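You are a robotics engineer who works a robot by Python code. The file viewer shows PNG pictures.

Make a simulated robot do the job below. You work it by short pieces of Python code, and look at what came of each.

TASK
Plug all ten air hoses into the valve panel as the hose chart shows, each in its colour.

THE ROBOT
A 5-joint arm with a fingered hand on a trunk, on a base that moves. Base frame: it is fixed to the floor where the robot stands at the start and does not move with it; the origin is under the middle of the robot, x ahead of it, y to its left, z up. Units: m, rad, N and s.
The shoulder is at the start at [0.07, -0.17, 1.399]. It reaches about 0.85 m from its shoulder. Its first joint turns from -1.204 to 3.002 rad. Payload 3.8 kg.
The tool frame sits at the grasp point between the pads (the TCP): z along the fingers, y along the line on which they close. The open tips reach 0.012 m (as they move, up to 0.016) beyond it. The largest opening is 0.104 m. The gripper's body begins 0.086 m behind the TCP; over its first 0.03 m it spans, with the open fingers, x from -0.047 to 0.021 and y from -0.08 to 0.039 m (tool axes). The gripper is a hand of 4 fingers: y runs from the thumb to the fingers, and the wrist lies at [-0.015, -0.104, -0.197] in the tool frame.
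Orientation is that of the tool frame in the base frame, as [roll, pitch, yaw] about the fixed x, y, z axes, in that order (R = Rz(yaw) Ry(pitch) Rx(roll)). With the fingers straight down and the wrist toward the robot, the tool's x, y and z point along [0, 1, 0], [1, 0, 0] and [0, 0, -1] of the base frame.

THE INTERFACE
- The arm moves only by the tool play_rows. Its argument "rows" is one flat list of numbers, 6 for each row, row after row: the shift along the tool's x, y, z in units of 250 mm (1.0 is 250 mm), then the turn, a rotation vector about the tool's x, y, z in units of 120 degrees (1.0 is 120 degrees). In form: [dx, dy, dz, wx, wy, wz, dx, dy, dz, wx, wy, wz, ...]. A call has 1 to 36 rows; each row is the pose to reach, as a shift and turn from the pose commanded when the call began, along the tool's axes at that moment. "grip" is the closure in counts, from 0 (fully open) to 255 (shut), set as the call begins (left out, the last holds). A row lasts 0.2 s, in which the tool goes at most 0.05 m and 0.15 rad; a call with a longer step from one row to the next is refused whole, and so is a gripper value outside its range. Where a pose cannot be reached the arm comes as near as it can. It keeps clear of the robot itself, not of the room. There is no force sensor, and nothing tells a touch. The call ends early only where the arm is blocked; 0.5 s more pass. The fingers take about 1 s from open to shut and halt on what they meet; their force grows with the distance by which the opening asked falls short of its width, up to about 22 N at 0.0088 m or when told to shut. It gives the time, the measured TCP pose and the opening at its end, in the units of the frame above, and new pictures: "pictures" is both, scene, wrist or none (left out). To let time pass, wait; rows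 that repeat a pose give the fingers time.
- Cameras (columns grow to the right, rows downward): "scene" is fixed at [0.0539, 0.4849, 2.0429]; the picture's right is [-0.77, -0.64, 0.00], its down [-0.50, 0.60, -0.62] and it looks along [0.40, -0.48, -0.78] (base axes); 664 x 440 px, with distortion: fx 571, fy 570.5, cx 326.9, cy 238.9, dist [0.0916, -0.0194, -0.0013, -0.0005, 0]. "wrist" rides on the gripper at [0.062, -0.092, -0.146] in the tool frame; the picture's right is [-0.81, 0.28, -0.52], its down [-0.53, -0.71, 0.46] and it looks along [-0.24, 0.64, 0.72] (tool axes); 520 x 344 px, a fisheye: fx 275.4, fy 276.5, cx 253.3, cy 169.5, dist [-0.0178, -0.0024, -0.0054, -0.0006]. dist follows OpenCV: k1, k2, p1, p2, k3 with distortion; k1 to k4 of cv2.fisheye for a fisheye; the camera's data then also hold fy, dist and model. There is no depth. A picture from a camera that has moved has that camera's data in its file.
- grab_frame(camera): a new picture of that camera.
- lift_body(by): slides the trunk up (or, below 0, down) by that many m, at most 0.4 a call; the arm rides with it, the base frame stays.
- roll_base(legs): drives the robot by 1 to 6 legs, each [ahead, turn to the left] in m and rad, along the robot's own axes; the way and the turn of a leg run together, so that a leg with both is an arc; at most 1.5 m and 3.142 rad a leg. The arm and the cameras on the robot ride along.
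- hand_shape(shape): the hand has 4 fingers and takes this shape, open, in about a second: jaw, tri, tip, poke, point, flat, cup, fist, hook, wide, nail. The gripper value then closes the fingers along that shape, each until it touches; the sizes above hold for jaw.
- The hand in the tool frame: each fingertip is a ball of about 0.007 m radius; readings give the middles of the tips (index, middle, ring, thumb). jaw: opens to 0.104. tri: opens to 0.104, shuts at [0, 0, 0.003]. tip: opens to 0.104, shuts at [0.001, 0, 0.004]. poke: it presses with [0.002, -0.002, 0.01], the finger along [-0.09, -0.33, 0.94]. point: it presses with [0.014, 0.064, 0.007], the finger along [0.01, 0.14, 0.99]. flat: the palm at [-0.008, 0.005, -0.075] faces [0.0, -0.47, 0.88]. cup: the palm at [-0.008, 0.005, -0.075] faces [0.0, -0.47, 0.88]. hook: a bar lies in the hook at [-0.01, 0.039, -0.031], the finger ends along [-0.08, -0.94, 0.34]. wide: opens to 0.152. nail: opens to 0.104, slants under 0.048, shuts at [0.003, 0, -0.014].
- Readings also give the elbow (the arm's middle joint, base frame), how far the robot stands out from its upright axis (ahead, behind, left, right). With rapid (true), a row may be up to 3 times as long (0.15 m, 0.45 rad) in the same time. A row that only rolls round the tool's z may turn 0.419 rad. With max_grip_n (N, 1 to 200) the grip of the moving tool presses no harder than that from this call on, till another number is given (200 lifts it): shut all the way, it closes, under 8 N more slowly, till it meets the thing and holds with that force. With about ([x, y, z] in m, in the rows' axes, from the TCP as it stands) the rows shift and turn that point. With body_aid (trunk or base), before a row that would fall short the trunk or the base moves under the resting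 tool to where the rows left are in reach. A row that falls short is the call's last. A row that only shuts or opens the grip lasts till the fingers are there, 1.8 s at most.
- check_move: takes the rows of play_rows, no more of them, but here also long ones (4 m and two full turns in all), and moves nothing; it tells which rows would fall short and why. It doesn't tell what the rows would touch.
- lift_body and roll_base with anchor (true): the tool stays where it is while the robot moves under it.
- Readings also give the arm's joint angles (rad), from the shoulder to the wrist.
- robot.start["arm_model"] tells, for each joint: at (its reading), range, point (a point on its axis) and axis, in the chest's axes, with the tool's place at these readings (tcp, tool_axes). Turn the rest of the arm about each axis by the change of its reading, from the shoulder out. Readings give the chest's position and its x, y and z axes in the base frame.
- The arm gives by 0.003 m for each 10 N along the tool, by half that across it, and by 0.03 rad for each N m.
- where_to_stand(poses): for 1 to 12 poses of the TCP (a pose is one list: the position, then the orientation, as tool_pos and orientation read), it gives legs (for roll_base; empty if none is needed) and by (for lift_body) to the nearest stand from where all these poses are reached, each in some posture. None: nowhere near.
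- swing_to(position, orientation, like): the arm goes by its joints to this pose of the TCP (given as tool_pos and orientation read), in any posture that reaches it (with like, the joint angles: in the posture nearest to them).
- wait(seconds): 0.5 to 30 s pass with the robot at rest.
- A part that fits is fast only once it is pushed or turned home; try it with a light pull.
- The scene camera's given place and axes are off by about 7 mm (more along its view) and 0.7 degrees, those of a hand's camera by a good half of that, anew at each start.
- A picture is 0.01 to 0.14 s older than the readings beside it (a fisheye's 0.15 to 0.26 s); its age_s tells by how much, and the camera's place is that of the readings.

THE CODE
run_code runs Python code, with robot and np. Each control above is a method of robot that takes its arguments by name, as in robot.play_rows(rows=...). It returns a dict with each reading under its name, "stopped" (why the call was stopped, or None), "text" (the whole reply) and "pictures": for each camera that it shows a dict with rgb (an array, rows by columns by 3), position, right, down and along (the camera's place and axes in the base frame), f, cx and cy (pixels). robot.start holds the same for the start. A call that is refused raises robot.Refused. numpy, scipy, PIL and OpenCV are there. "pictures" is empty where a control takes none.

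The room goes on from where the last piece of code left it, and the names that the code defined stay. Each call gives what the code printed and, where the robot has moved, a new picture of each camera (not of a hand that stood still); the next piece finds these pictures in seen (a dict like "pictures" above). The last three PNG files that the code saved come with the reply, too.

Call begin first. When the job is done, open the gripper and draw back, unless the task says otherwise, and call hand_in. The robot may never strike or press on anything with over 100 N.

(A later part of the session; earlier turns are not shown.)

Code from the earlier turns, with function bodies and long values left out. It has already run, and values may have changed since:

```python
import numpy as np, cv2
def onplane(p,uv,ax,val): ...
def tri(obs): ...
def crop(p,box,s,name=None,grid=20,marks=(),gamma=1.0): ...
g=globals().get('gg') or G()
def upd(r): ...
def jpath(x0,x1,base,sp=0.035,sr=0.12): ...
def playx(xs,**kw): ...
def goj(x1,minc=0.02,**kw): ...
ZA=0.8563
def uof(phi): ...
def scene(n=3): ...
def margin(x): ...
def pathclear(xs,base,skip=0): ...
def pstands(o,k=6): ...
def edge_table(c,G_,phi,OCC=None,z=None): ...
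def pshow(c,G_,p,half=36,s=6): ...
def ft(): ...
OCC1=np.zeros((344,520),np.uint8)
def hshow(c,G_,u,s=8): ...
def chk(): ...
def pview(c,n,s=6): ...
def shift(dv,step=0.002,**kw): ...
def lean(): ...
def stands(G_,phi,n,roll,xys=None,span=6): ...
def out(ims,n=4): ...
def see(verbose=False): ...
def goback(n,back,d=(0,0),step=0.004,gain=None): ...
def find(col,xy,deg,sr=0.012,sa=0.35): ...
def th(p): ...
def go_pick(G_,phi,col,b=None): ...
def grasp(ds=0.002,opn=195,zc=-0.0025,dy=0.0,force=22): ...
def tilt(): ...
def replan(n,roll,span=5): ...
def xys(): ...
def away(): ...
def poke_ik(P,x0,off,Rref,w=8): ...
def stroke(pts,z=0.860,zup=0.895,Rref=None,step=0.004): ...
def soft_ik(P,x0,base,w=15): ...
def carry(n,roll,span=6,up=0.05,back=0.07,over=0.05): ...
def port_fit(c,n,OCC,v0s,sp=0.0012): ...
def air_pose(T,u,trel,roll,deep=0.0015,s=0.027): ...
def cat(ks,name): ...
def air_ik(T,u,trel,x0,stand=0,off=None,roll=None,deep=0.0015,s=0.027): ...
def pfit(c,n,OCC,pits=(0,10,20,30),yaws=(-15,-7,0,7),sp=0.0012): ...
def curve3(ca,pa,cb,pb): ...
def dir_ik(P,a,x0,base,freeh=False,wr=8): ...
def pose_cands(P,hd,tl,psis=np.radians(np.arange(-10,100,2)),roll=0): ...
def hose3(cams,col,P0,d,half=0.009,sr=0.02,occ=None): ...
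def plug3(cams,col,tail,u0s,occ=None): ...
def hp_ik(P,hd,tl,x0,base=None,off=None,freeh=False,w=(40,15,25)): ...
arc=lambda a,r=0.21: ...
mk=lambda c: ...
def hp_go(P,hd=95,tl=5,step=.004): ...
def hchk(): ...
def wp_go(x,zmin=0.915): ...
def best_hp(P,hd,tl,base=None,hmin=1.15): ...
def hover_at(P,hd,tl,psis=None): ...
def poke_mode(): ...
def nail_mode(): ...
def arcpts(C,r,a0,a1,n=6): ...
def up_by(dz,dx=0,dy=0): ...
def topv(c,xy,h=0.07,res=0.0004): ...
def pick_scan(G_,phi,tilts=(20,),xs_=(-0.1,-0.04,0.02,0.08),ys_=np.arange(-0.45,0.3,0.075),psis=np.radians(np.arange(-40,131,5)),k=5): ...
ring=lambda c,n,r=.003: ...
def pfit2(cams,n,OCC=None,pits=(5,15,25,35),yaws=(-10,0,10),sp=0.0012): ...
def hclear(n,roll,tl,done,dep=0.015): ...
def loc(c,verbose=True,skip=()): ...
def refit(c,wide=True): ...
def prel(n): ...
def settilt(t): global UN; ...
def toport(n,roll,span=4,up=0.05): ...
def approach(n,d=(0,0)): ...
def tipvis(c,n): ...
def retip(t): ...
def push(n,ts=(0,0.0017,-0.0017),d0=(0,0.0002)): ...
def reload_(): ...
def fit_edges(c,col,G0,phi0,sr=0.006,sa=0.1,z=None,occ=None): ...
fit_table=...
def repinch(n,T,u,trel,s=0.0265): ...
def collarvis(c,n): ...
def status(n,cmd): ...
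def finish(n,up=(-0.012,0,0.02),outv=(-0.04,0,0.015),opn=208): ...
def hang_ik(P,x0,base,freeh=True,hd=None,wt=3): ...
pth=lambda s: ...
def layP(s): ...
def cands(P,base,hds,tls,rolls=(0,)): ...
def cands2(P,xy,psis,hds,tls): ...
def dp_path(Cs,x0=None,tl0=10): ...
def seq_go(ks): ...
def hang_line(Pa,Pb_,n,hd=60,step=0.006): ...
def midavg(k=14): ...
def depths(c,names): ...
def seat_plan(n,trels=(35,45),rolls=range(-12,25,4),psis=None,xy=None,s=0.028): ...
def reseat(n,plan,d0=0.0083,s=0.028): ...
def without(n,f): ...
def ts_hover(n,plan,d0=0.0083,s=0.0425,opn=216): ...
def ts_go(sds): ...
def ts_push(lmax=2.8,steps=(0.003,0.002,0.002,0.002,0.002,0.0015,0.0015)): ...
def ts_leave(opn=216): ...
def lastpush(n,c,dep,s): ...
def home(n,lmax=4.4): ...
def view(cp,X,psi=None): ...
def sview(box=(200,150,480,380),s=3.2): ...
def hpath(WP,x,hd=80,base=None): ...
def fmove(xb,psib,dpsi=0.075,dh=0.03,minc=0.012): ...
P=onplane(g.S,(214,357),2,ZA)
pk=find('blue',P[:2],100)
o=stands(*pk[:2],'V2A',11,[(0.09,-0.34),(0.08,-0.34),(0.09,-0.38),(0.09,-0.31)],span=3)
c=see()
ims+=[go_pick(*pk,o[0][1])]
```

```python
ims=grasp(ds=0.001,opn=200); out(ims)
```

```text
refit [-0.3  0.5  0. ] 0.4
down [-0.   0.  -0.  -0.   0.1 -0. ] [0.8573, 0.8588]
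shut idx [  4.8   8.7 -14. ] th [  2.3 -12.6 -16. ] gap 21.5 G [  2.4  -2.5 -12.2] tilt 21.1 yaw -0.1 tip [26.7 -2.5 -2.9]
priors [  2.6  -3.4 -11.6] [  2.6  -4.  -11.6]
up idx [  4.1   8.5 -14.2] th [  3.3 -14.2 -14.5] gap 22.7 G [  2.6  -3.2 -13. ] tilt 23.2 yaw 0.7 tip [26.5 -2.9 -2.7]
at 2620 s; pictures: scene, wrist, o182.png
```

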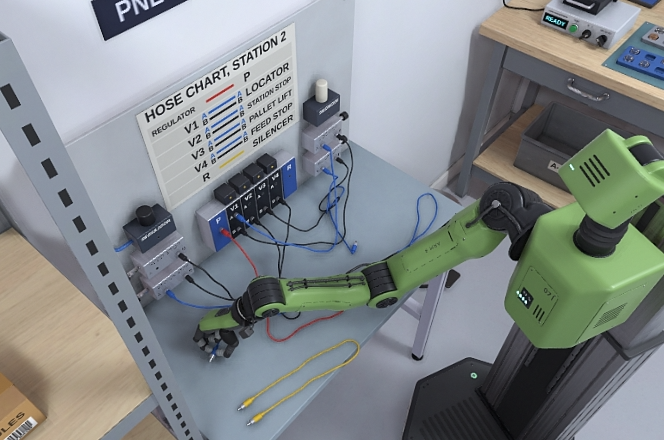

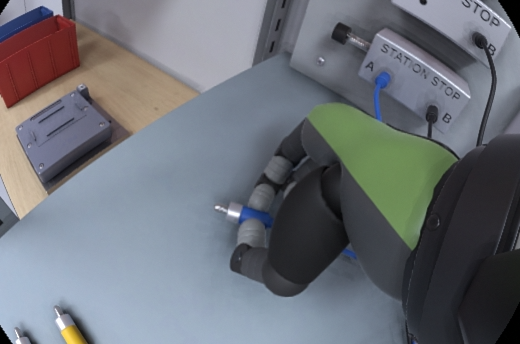

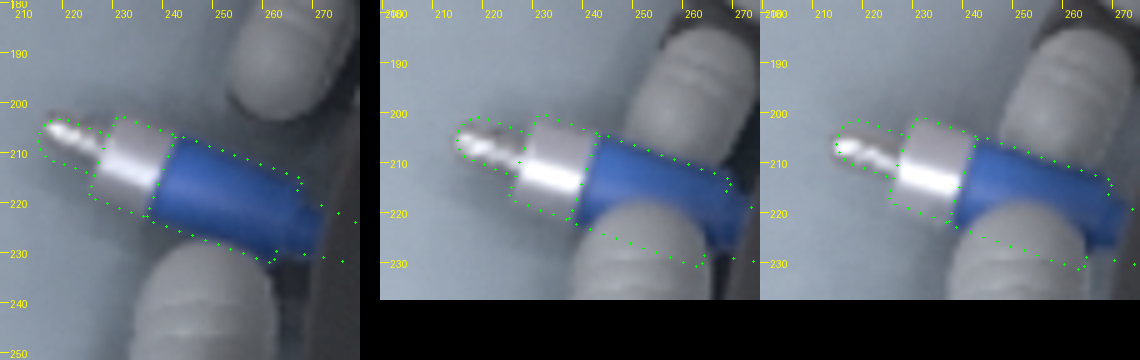

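```python
t=np.radians(min(tilt(),g.tilt+1)); g.uh=np.array([np.cos(t),0,np.sin(t)])
ims=carry('V2A',11,span=3); out(ims+[sview((150,190,350,350),3.5)])
```

```text
0.92 1.22 [ 0.4844  0.6243  0.9528 -1.7089  2.6086  1.4424] (10, 11.0, 11.7, 0.012)
move lattallatlat clear 0.063 box [ 0.63 -0.12  0.95] [0.66 0.18 1.07]
loc 3 [ 0.5 -0.4 -0.1] hand G [  2.   -2.3 -11.4] tilt 22.1 yaw -0.8 tip [26.1 -2.7 -1.7]
tip [-48.9  -1.3  -2.4] axis [1. 0.] gap 20.2
at 2639 s; pictures: scene, wrist, o183.png
```

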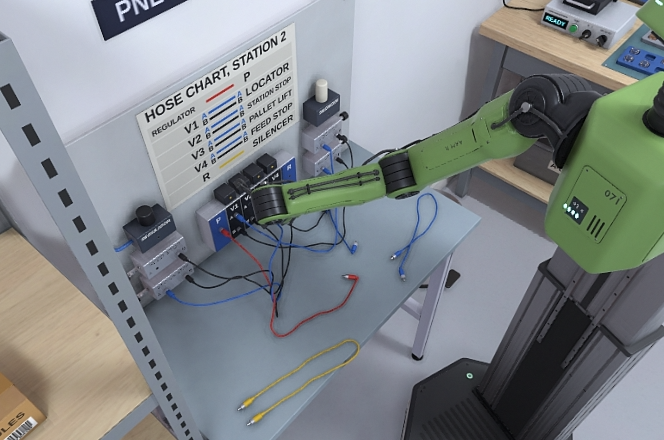

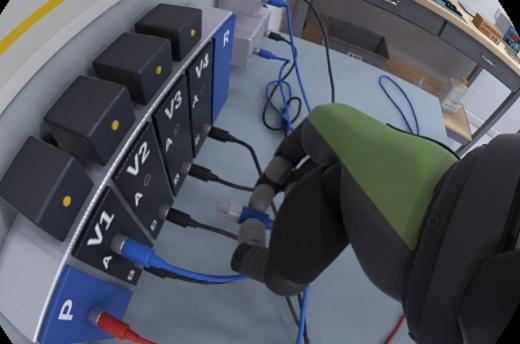

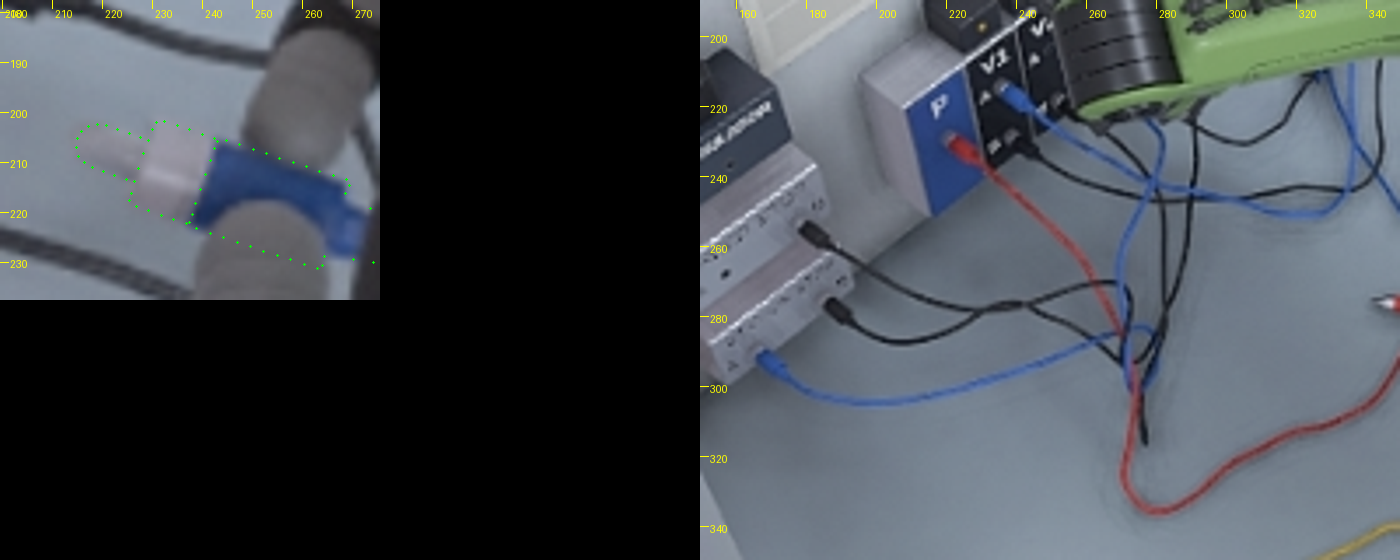

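```python
ims=approach('V2A'); out(ims+[sview((150,190,350,350),2.5)])
```

```text
final roll 11.8 clear 0.013 err 0.00 elbow 0.87
loc 2 [-0.   0.3  0.2] hand G [  1.9  -2.3 -10.6] tilt 20.7 yaw -0.2 tip [26.2 -2.4 -1.4]
loc: no ports
hand G [  2.5  -2.4 -11. ] tilt 20.5 yaw -0.1 tip [26.9 -2.5 -1.9]
loc: no ports
tip [-3.5 -0.1  0.8] axis [-0.1  0.2] gap 20.2
at 2643 s; pictures: scene, wrist, o184.png
```

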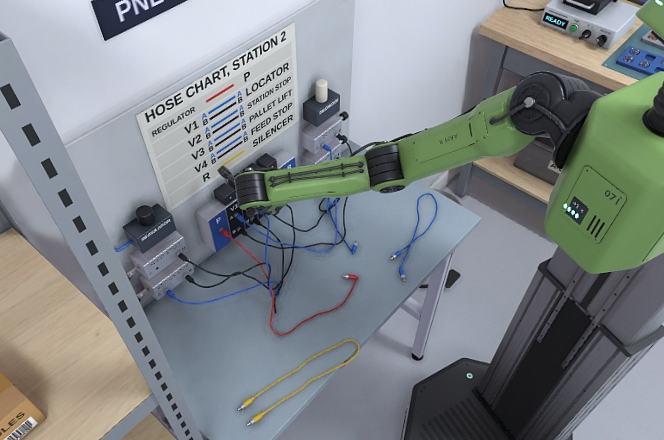

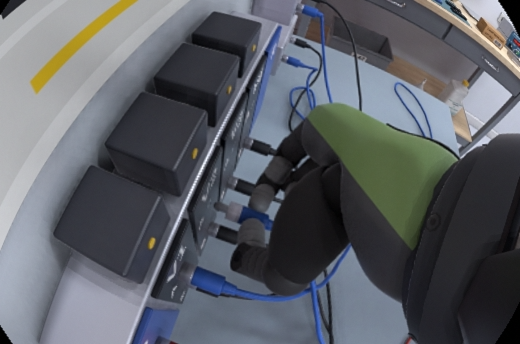

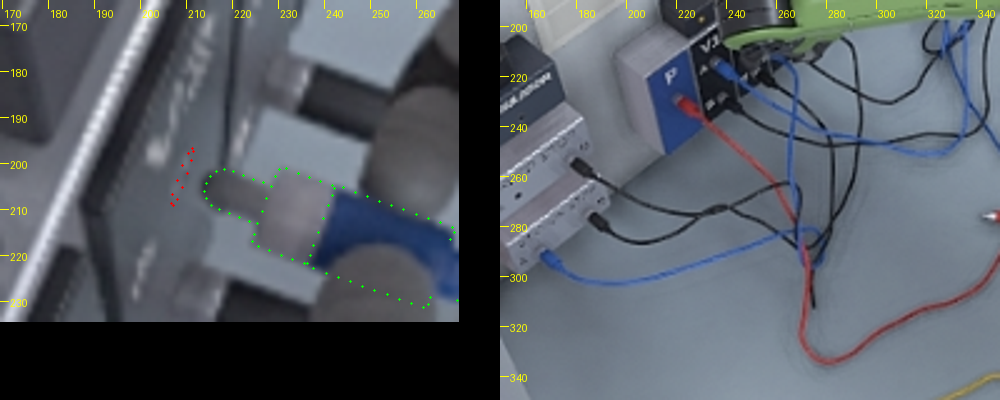

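```python
ims,ok=push('V2A',ts=(0,-0.0017,0.0017),d0=(0,0.0007))
if ok: ims+=finish('V2A')
out(ims)
```

```text
cmd 3.8 hand [3.5 0.1 0.4] slip 0.5 side 0.5 depth 3.0 lean 0.4 gap 20.6
cmd 6.3 hand [4.6 0.4 0.4] slip 2.0 side -1.0 depth 2.6 lean 0.5 gap 20.0
cmd 9.3 hand [ 5.4 -0.3 -0.3] slip 2.3 side -0.5 depth 3.2 lean 1.4 gap 20.0
cmd 12.3 hand [ 6.4 -0.1  0.3] slip 2.5 side -0.5 depth 3.9 lean 1.8 gap 20.0
cmd 14.3 hand [8.2 0.7 0.9] slip 3.3 side -1.0 depth 4.9 lean 2.1 gap 21.4
cmd 16.3 hand [11.   0.5  0.3] slip 3.3 side -1.0 depth 7.8 lean 1.7 gap 21.4
cmd 18.3 hand [12.   0.2  1. ] slip 3.3 side -1.0 depth 8.7 lean 1.9 gap 20.5
cmd 20.1 hand [12.5  0.1  0.9] slip 3.3 side -1.0 depth 9.2 lean 2.8 gap 20.5
cmd 21.9 hand [13.6  0.2  0.6] slip 4.0 side -1.5 depth 9.6 lean 3.2 gap 21.8
cmd 12.1 hand [12.4  0.3  0.6] slip 2.5 side -0.5 depth 9.9 lean -0.3 gap 20.4
loc 1 [-0.2 -0.1  0. ] V2A depth 9.0 mm
at 2663 s; pictures: scene, wrist, o185.png
```

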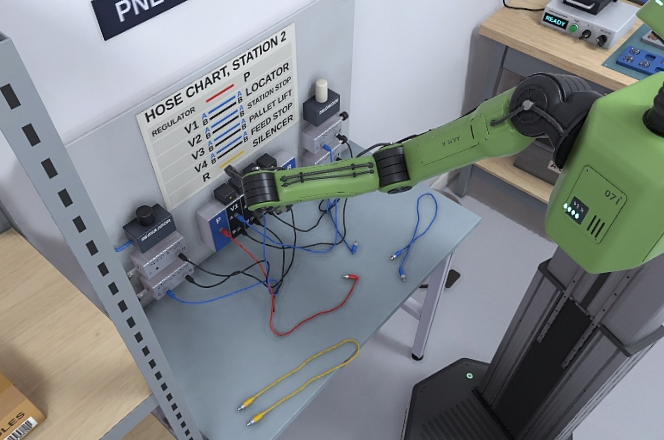

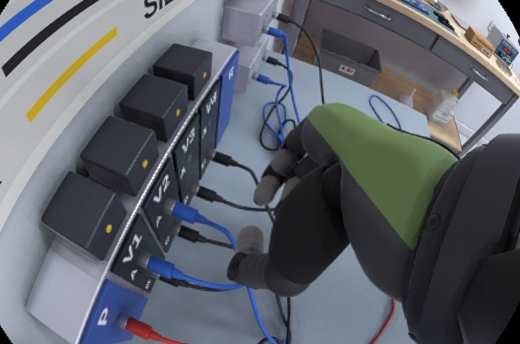

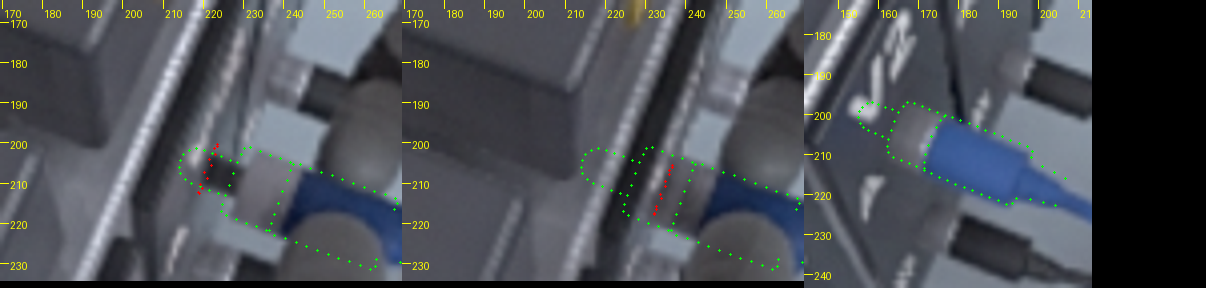

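```python
away(); 
hover_at((0.585,-0.31,0.95),110,0,psis=np.radians(np.arange(0,75,8))); c=see()
G1,p1=fit_table(c,'blue',(0.585,-0.258),np.radians(-65),sr=0.01,occ=OCC1); G2,p2=edge_table(c,G1,p1,OCC1); print(G2,np.degrees(p2),g.base)
out([topv(c,(0.585,-0.24),h=0.09,res=0.0003),pshow(c,G2,p2)])
```

```text
hover 0.98 [-0.59  0.74  1.87 -0.85  1.18  1.48] [ 0.  -0.   0.1  0. ]
move altaltalt clear 0.080 box [ 0.58 -0.31  0.94] [ 0.66 -0.11  1.03]
[ 0.5834 -0.2605  0.8563] -64.96501839990731 [ 0.0764 -0.3327  0.975 ]
at 2676 s; pictures: scene, wrist, o186.png
```

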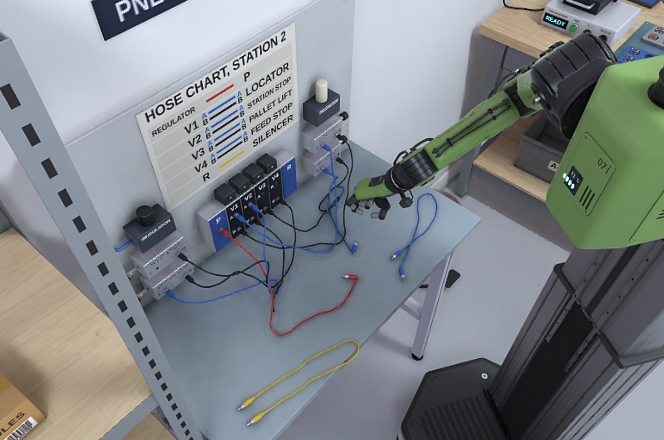

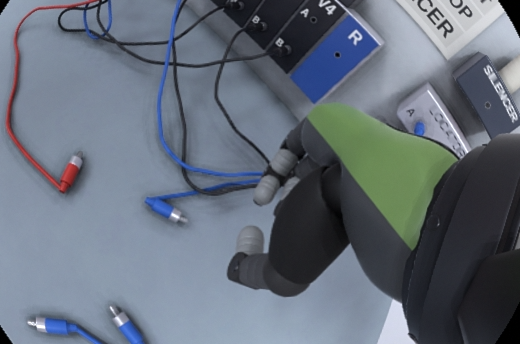

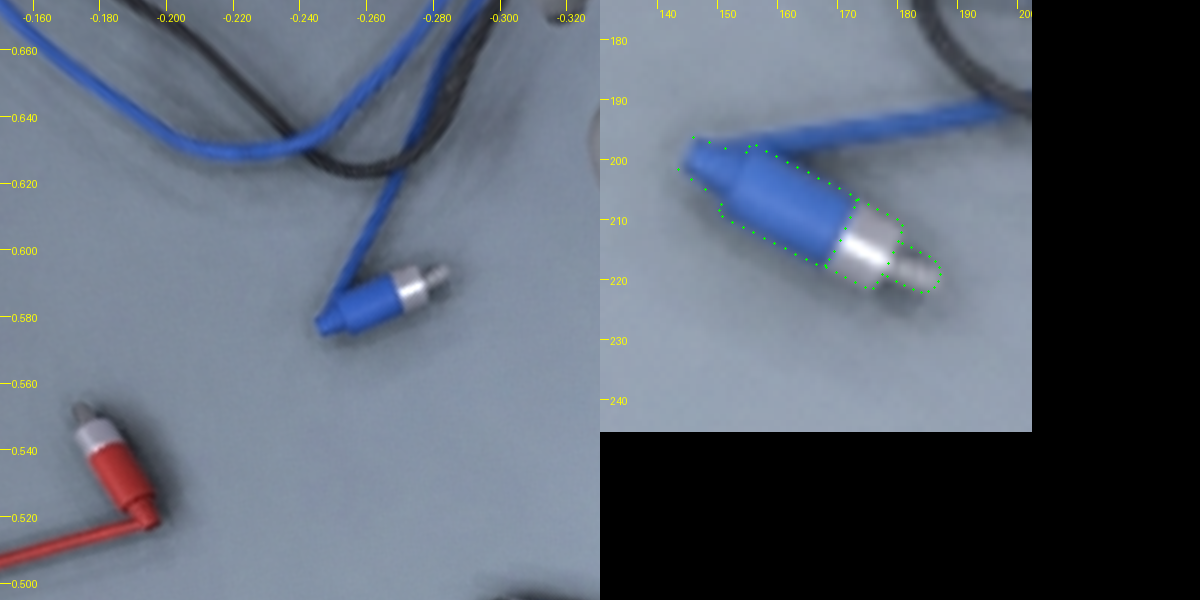

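```python
poke_mode(); C=G2[:2]-0.0175*uof(p2)[:2]
pts=[(0.6045,-0.2745)]+arcpts(C,0.031,-60,-150,8)
stroke(pts,z=0.859); up_by(0.035,0.0,-0.05); nail_mode(); c=see(); out([topv(c,(0.57,-0.24),h=0.08,res=0.0003)])
```

```text
stroke clear 0.066 lean 1..5
at 2694 s; pictures: scene, wrist, o187.png
```

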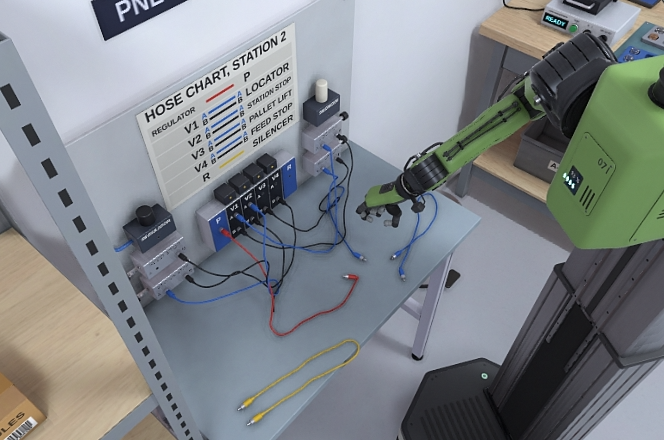

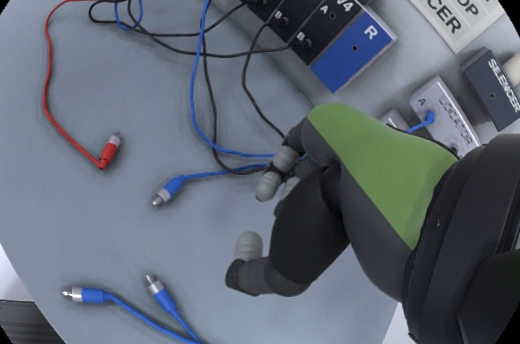

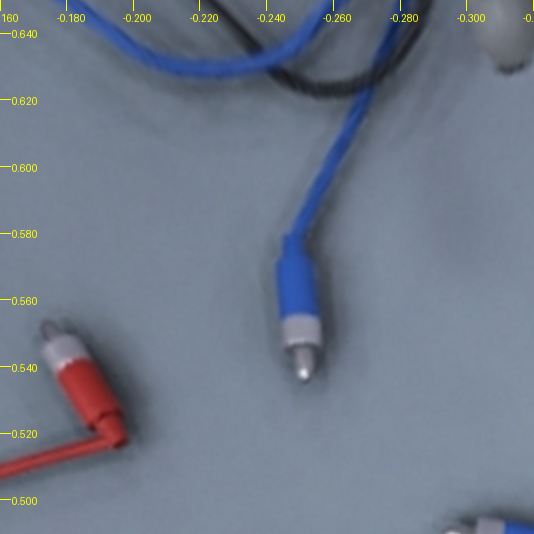

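```python
G1,p1=fit_table(c,'blue',(0.562,-0.249),np.radians(185),sr=0.004,occ=OCC1); pk=(*edge_table(c,G1,p1,OCC1),'blue'); print(pk[0],np.degrees(pk[1]))
o=stands(*pk[:2],'V3A',12,xys(),span=3); pstands(o); print(g.base)
```

```text
[ 0.5623 -0.2492  0.8563] 185.03022928019544
3.18 [ 0.   -0.07  0.44] 0.74 [-0.84  2.26  1.26  1.34  1.45  1.04] [ 0.61  0.66  0.98 -1.6   2.1   1.38] 12
3.23 [ 0.05 -0.07  0.35] 0.7 [-0.82  2.31  1.49  1.17  1.43  1.06] [ 0.44  0.6   1.19 -1.65  2.18  1.42] 12
3.26 [ 0.   -0.15  0.57] 0.87 [-0.88  2.17  1.39  1.12  1.48  1.1 ] [ 0.59  0.66  0.89 -1.56  2.22  1.41] 12
3.3 [0.05 0.   0.26] 0.57 [-0.88  2.33  1.31  1.35  1.33  1.06] [ 0.5   0.6   1.24 -1.67  2.04  1.38] 12
3.41 [ 0.05 -0.15  0.48] 0.83 [-0.84  2.24  1.61  0.97  1.48  1.1 ] [ 0.43  0.6   1.13 -1.65  2.3   1.44] 12
3.5 [ 0.   -0.22  0.7 ] 0.92 [-0.88  2.11  1.47  0.97  1.53  1.13] [ 0.71  0.67  1.04 -1.8   2.22  1.32] 15
[ 0.0765 -0.3327  0.975 ]
at 2694 s; pictures: none, as the robot has not moved
```

```python
ims=[go_pick(*pk,o[4][1])]; out(ims); print(g.base,g.x.round(2))
```

```text
legs [[0.0, 0.74], [0.18, 0.0], [0.0, -1.23]]
move taltaltaltal clear 0.082 box [ 0.46 -0.41  0.98] [ 0.6  -0.25  1.09]
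plug [ 0.5639 -0.2488  0.8563] 182.2 moved [1.6 0.5 0. ]
[ 0.0501 -0.1491  0.491 ] [-0.88  2.3   1.55  0.89  1.48  1.16]
at 2716 s; pictures: scene, wrist, o188.png
```

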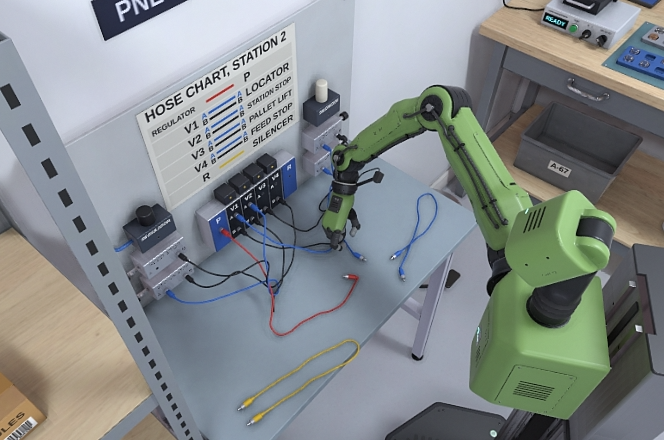

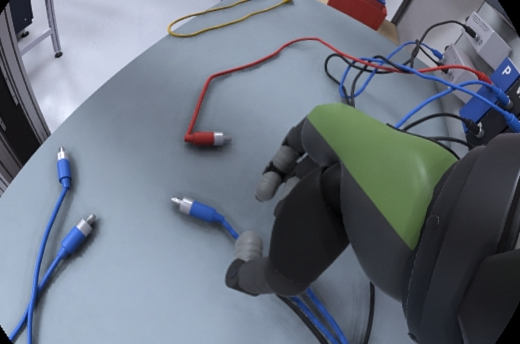

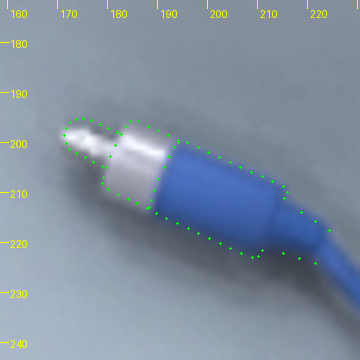

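```python
ims=grasp(ds=0.001,opn=200); out(ims)
```

```text
refit [-1.2  0.2  0. ] 3.6
trunk fix [-0.1 -0.1  0.   0.2  3.1 -0.1] -0.0154
down [-0.  -0.   0.   0.1  0.9 -0. ] [0.8573, 0.8584]
shut idx [  3.9   9.3 -14.8] th [  3.2 -12.1 -17.2] gap 21.5 G [  4.2  -2.9 -14.3] tilt 20.0 yaw 0.5 tip [28.7 -2.7 -5.4]
priors [  3.6  -3.1 -13.6] [  3.6  -2.7 -12.5]
up idx [  2.8   9.1 -14.2] th [  3.1 -12.2 -16.3] gap 21.4 G [  3.6  -3.  -12.2] tilt 21.0 yaw -0.4 tip [27.8 -3.2 -2.9]
at 2729 s; pictures: scene, wrist, o189.png
```

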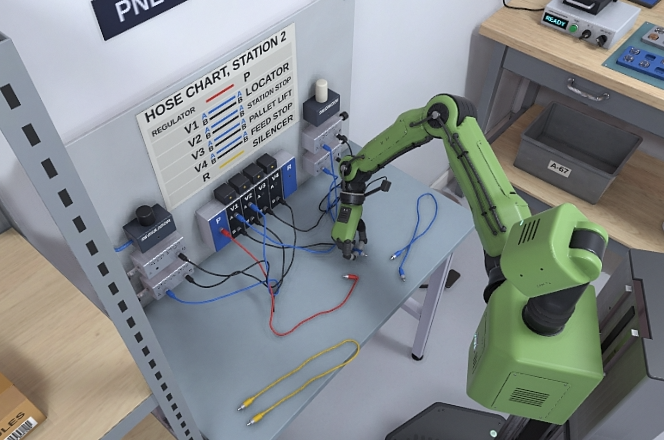

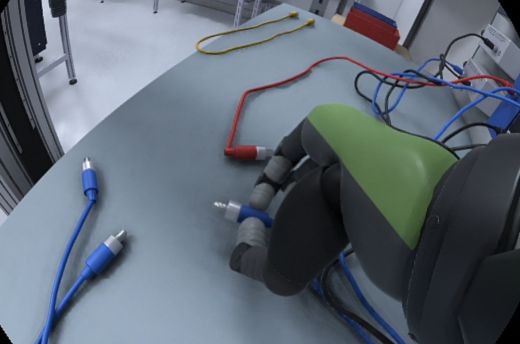

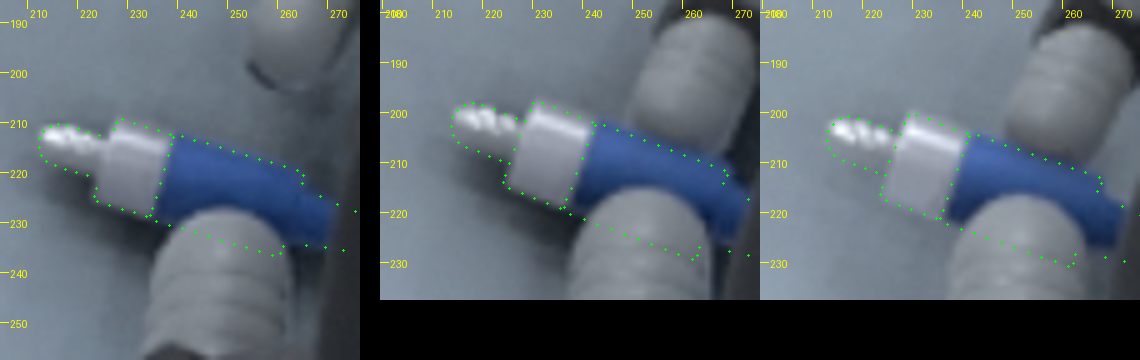

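```python
x=soft_ik(np.array([0.445,-0.232,0.892]),g.x,g.base); xs=jpath(g.x,x,g.base,.008,.05); print(x.round(2),pathclear(xs,g.base,4),margin(x))
if pathclear(xs,g.base,4)>0.015: playx(xs); chk()
c=see(); out([refit(c),sview((250,130,450,320),3.5)])
```

```text
[-0.85  2.14  1.83  1.12  1.45  1.13] 0.05077351139577783 0.3013615590476548
hand G [  3.1  -2.3 -11.2] tilt 20.0 yaw 0.5 tip [27.5 -2.1 -2.3]
at 2733 s; pictures: scene, wrist, o190.png
```

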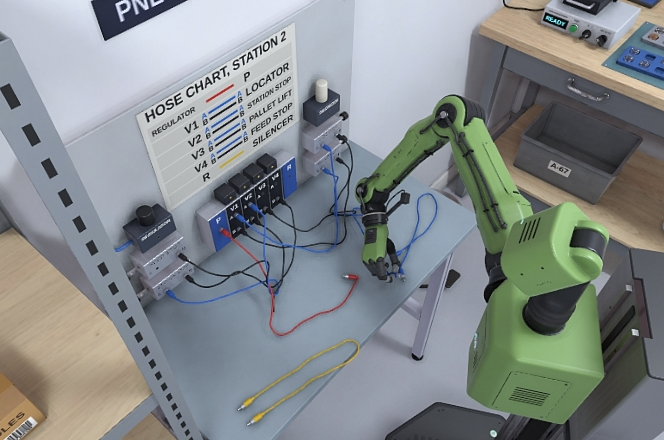

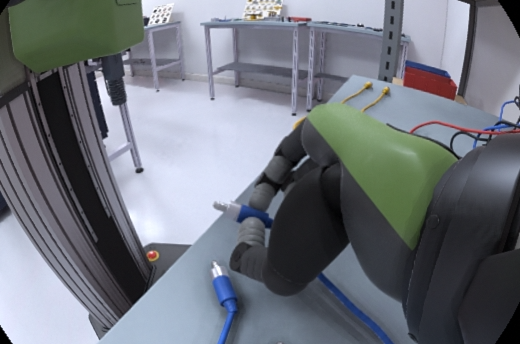

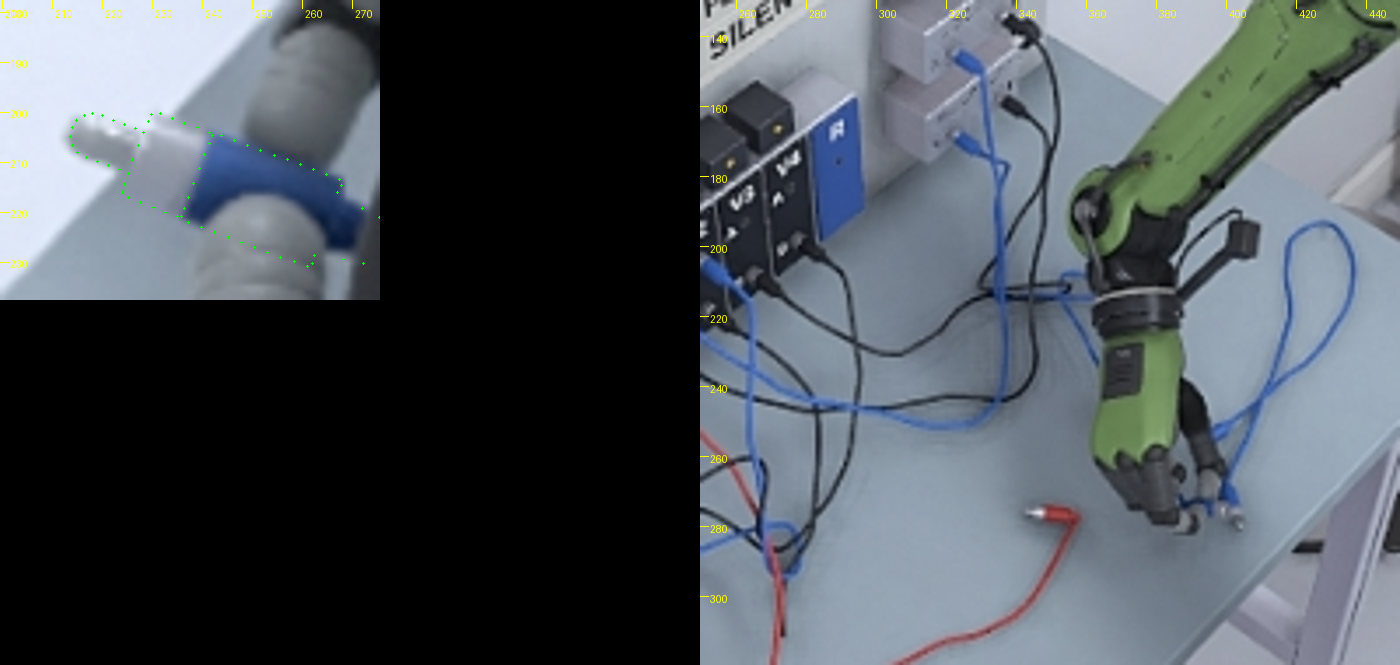

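```python
goj(soft_ik(np.array([0.50,-0.25,0.93]),g.x,g.base),0.01)
t=np.radians(min(tilt(),g.tilt+1)); g.uh=np.array([np.cos(t),0,np.sin(t)])
ims=carry('V3A',12,span=3); out(ims+[sview((230,130,430,320),3.5)])
```

```text
1.15 0.8 [ 0.4316  0.5976  1.2561 -1.7601  2.2751  1.4031] (10, 12.0, 12.6, 0.013)
move latlatlatlatlatlat clear 0.082 box [ 0.5  -0.26  0.96] [ 0.65 -0.16  1.07]
loc 3 [-0.3  0.2  0.3] hand G [ 3.  -2.4 -9.5] tilt 19.5 yaw 0.9 tip [27.5 -2.  -0.8]
tip [-49.5  -3.1  -2. ] axis [-1.2  0.4] gap 19.5
at 2762 s; pictures: scene, wrist, o191.png
```

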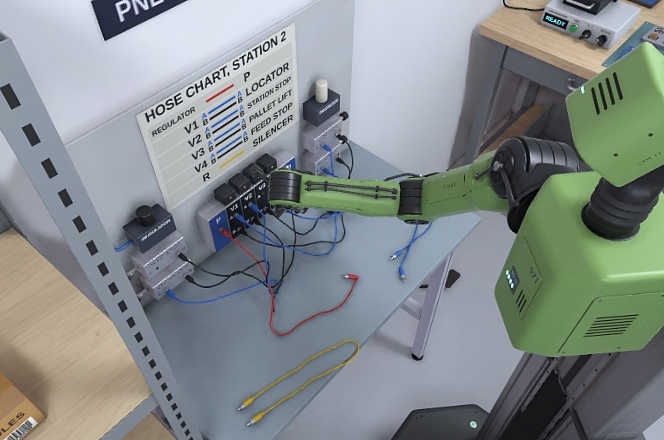

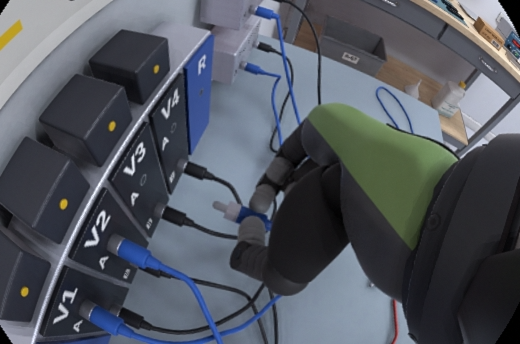

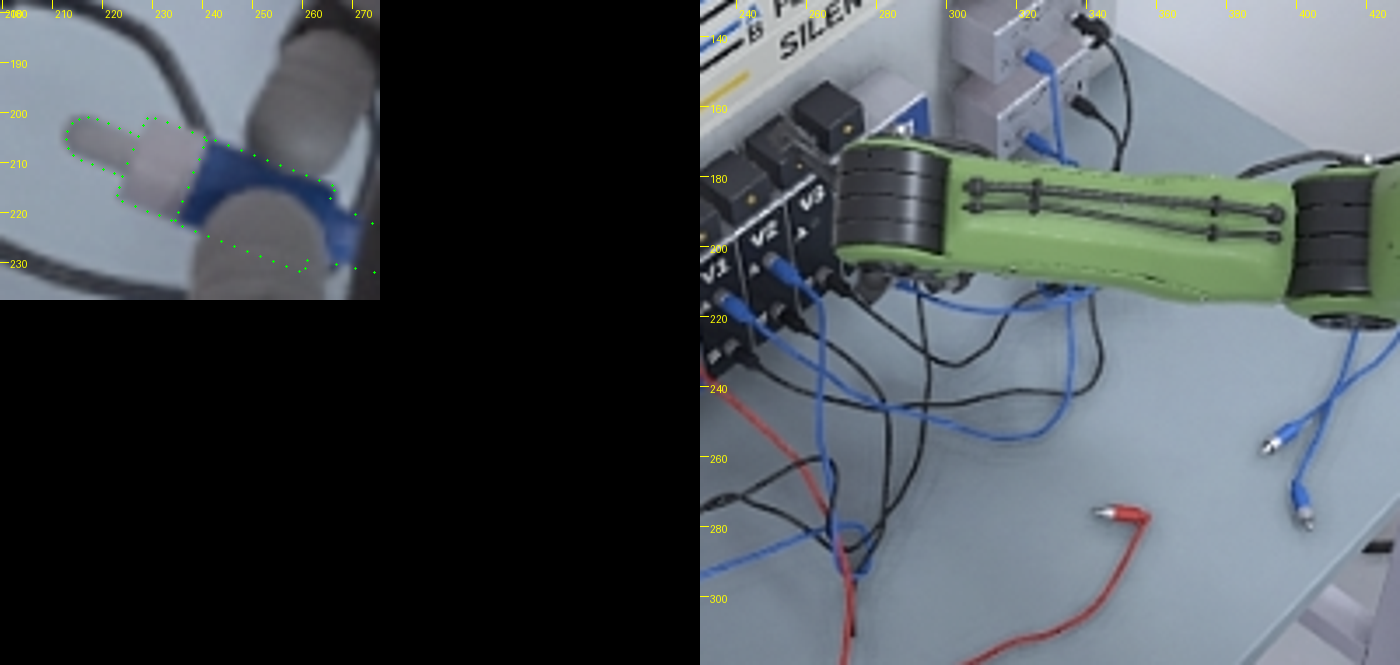

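```python
ims=approach('V3A'); print(ft()); out(ims+[hshow(g.c,g.Gh,g.uh,6)])
```

```text
final roll 12.1 clear 0.013 err 0.00 elbow 1.20
loc 2 [-0.2 -0.2  0.1] hand G [ 2.9 -2.4 -9.6] tilt 19.4 yaw 1.1 tip [27.4 -1.9 -0.9]
loc 1 [-0.1 -0.2  0. ] hand G [ 2.7 -2.4 -8.6] tilt 19.3 yaw 1.2 tip [27.2 -1.9 -0. ]
loc: no ports
tip [-4.2  1.1 -0.2] axis [-0. -0.] gap 21.3
idx [  4.6   8.6 -13.2] th [  4.  -12.6 -15.6] gap 21.3
at 2767 s; pictures: scene, wrist, o192.png
```

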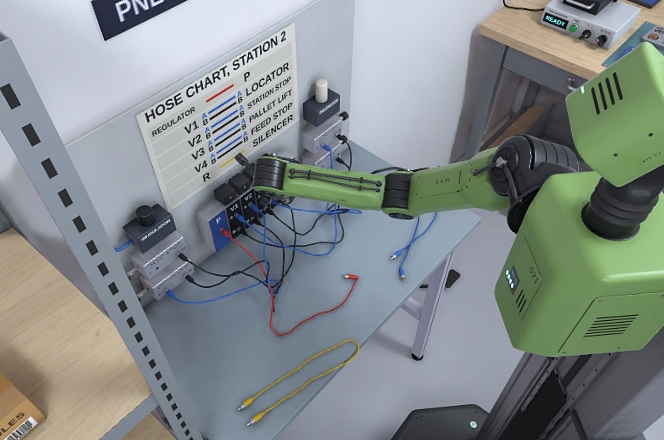

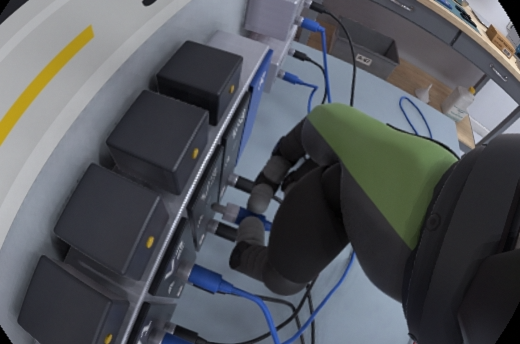

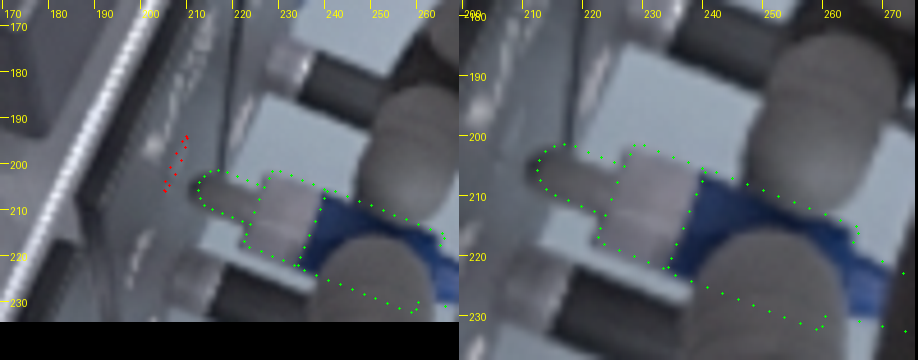

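```python
upd(robot.play_rows(rows=[0]*6,grip=255,max_grip_n=11)); c=see(); g.u0=g.uh.copy(); ims=[refit(c,False)]; prel('V3A'); n='V3A'
g.l0=lean(); goback(n,0.002,(0,0.0003),step=.002,gain=0.8); shift((0.0058,0,0)); g.cmd=0.0038; c,dep,s=status(n,g.cmd); ims+=[pview(c,n,4),hshow(c,g.Gh,g.uh,5)]; print(ft()); out(ims)
```

```text
hand G [ 2.3 -2.4 -7.3] tilt 20.0 yaw 0.1 tip [26.7 -2.4  1.5]
tip [-4.2  2.  -1.7] axis [ 1.1 -0.4] gap 21.5
cmd 3.8 hand [ 4.8 -0.5 -0.4] slip 9.5 side 3.0 depth -4.7 lean -0.1 gap 10.8
idx [  4.6   3.9 -14.1] th [  3.5  -6.8 -15.1] gap 10.8
at 2771 s; pictures: scene, wrist, o193.png
```

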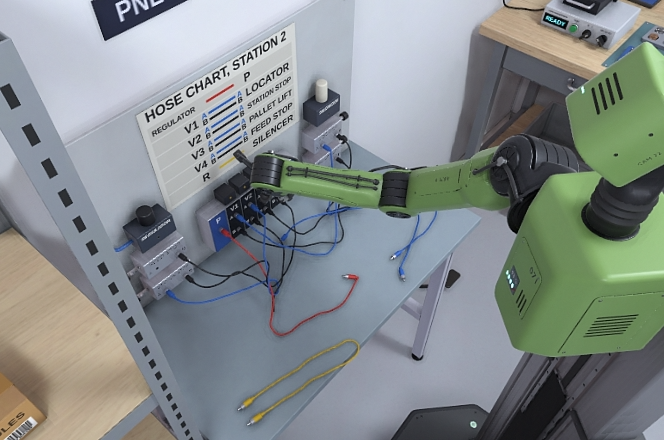

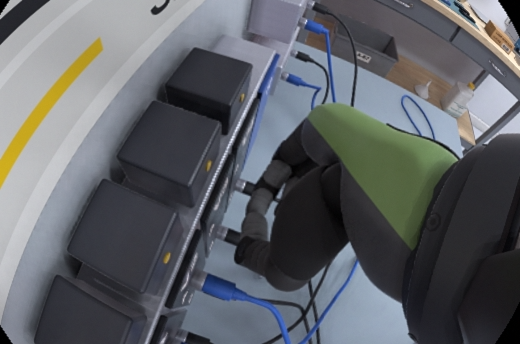

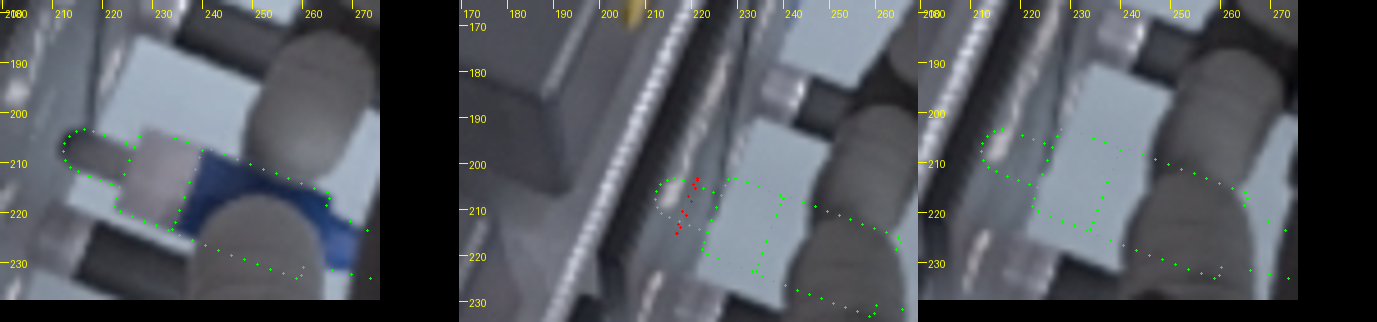

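```python
g.hold=False; shift((-0.04,0,0.02),step=.008); upd(robot.play_rows(rows=[0]*6,grip=200,max_grip_n=200)); up_by(0.03,-0.04,0)
hover_at((0.60,-0.29,1.02),85,5,psis=g.base[2]+np.array([-.2,-.1,0])); cA=see(); up_by(-0.01,0,0.07); cB=see()
out([crop(cA,(60,20,360,280),3,grid=20,gamma=.8),crop(cB,(100,20,400,280),3,grid=20,gamma=.8)]); print(cA['position'],cB['position'])
```

```text
hover 0.71 [-1.    1.54  2.   -0.8   2.25  1.46] [ 0.  -0.1 -1.5  0.7]
move altalt clear 0.085 box [ 0.6  -0.29  0.99] [ 0.7  -0.17  1.05]
[ 0.513  -0.2419  1.1592] [ 0.5    -0.1672  1.1389]
at 2786 s; pictures: scene, wrist, o194.png
```

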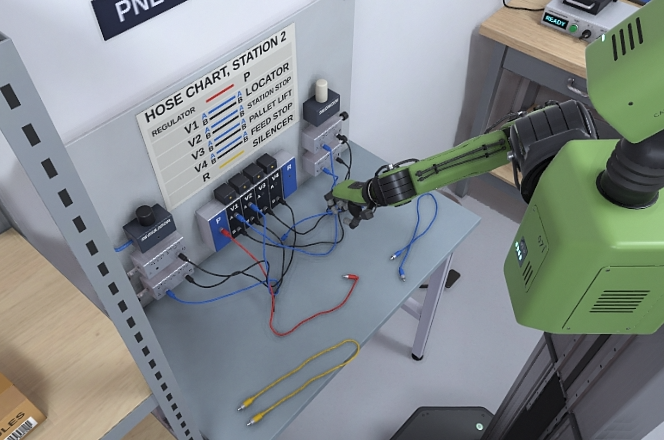

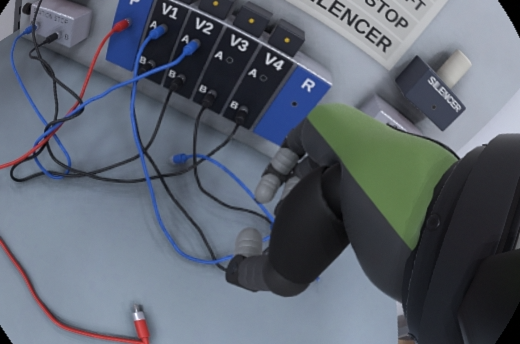

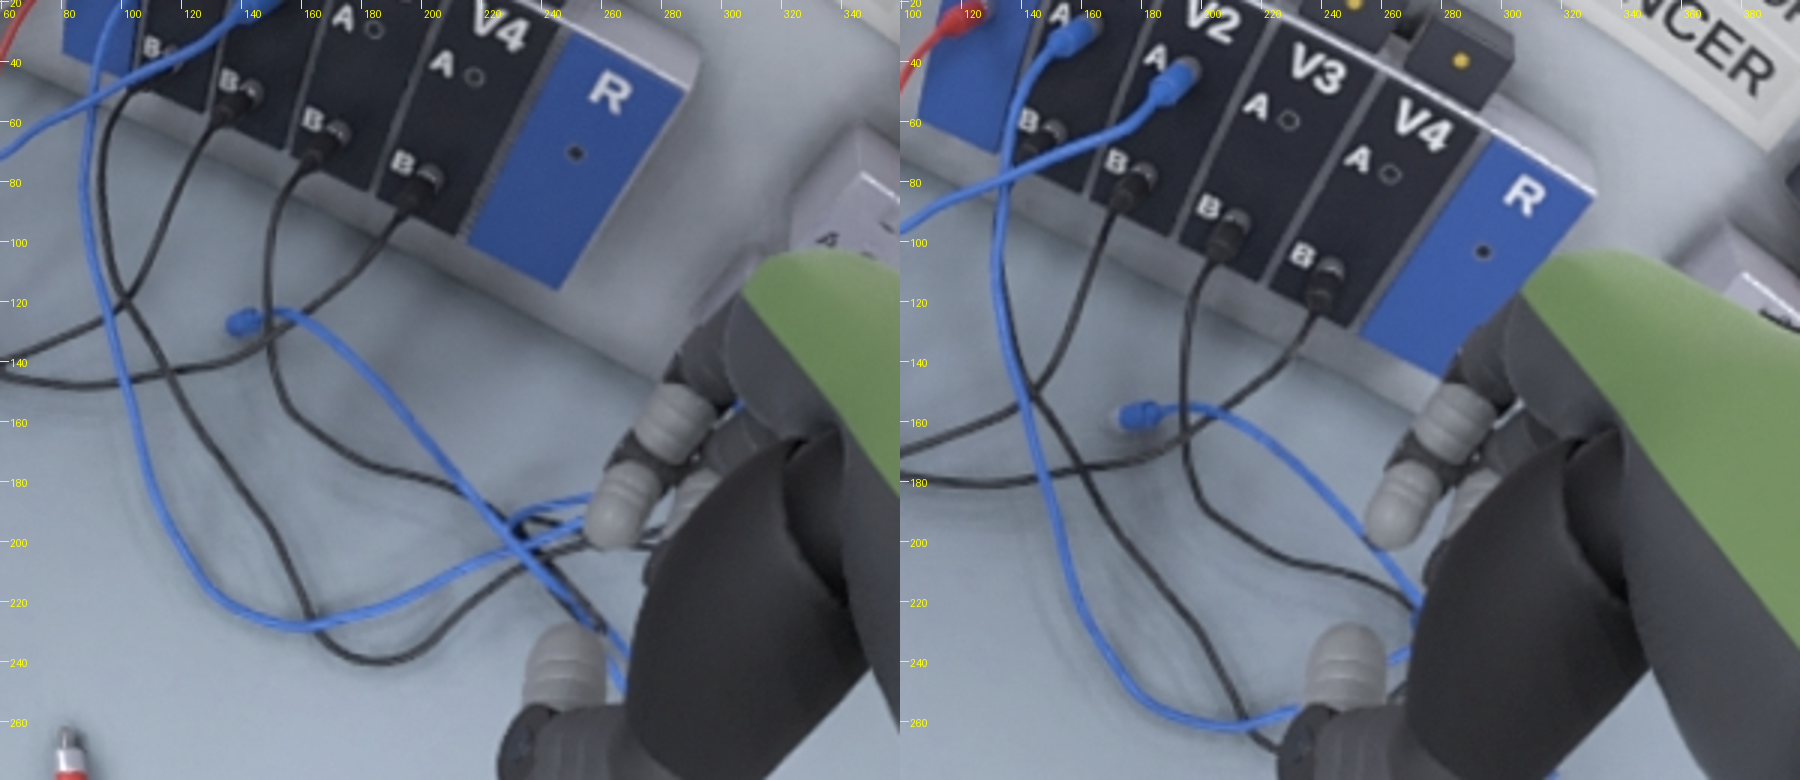

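```python
S=scene(); g.S=S
for uv,uv2 in (((170,130),(180,139)),((190,150),(198,160)),((207,171),(214,180)),((222,190),(228,197))):
    P=onplane(cA,uv,2,0.905); Q=onplane(cA,uv2,2,0.905)
    X,dd,sc=hose3([cA,cB,S],'blue',P,Q-P,half=0.007,sr=0.02); print('blue',X,dd.round(2),sc)
print(tri([(cA,(145,125.5)),(cB,(185,156.5))]))
cs=[]
up_by(0.0,-0.01,-0.16); cC=see(); out([crop(cC,(20,0,340,280),3,grid=20,gamma=.8),sview((260,130,440,300),4.5)])
```

```text
blue [ 0.7166 -0.1946  0.9188] [-0.13 -0.99  0.01] 0.63
blue [ 0.7057 -0.2263  0.9193] [-0.48 -0.87  0.08] 0.61
blue [ 0.6923 -0.2563  0.9146] [-0.47 -0.88 -0.07] 0.53
blue [ 0.6922 -0.289   0.8928] [ 0.08 -0.76 -0.64] 0.74
(array([ 0.7348, -0.165 ,  0.8862]), [array([-0. ,  0.2]), array([ 0. , -0.2])])
at 2788 s; pictures: scene, wrist, o195.png
```

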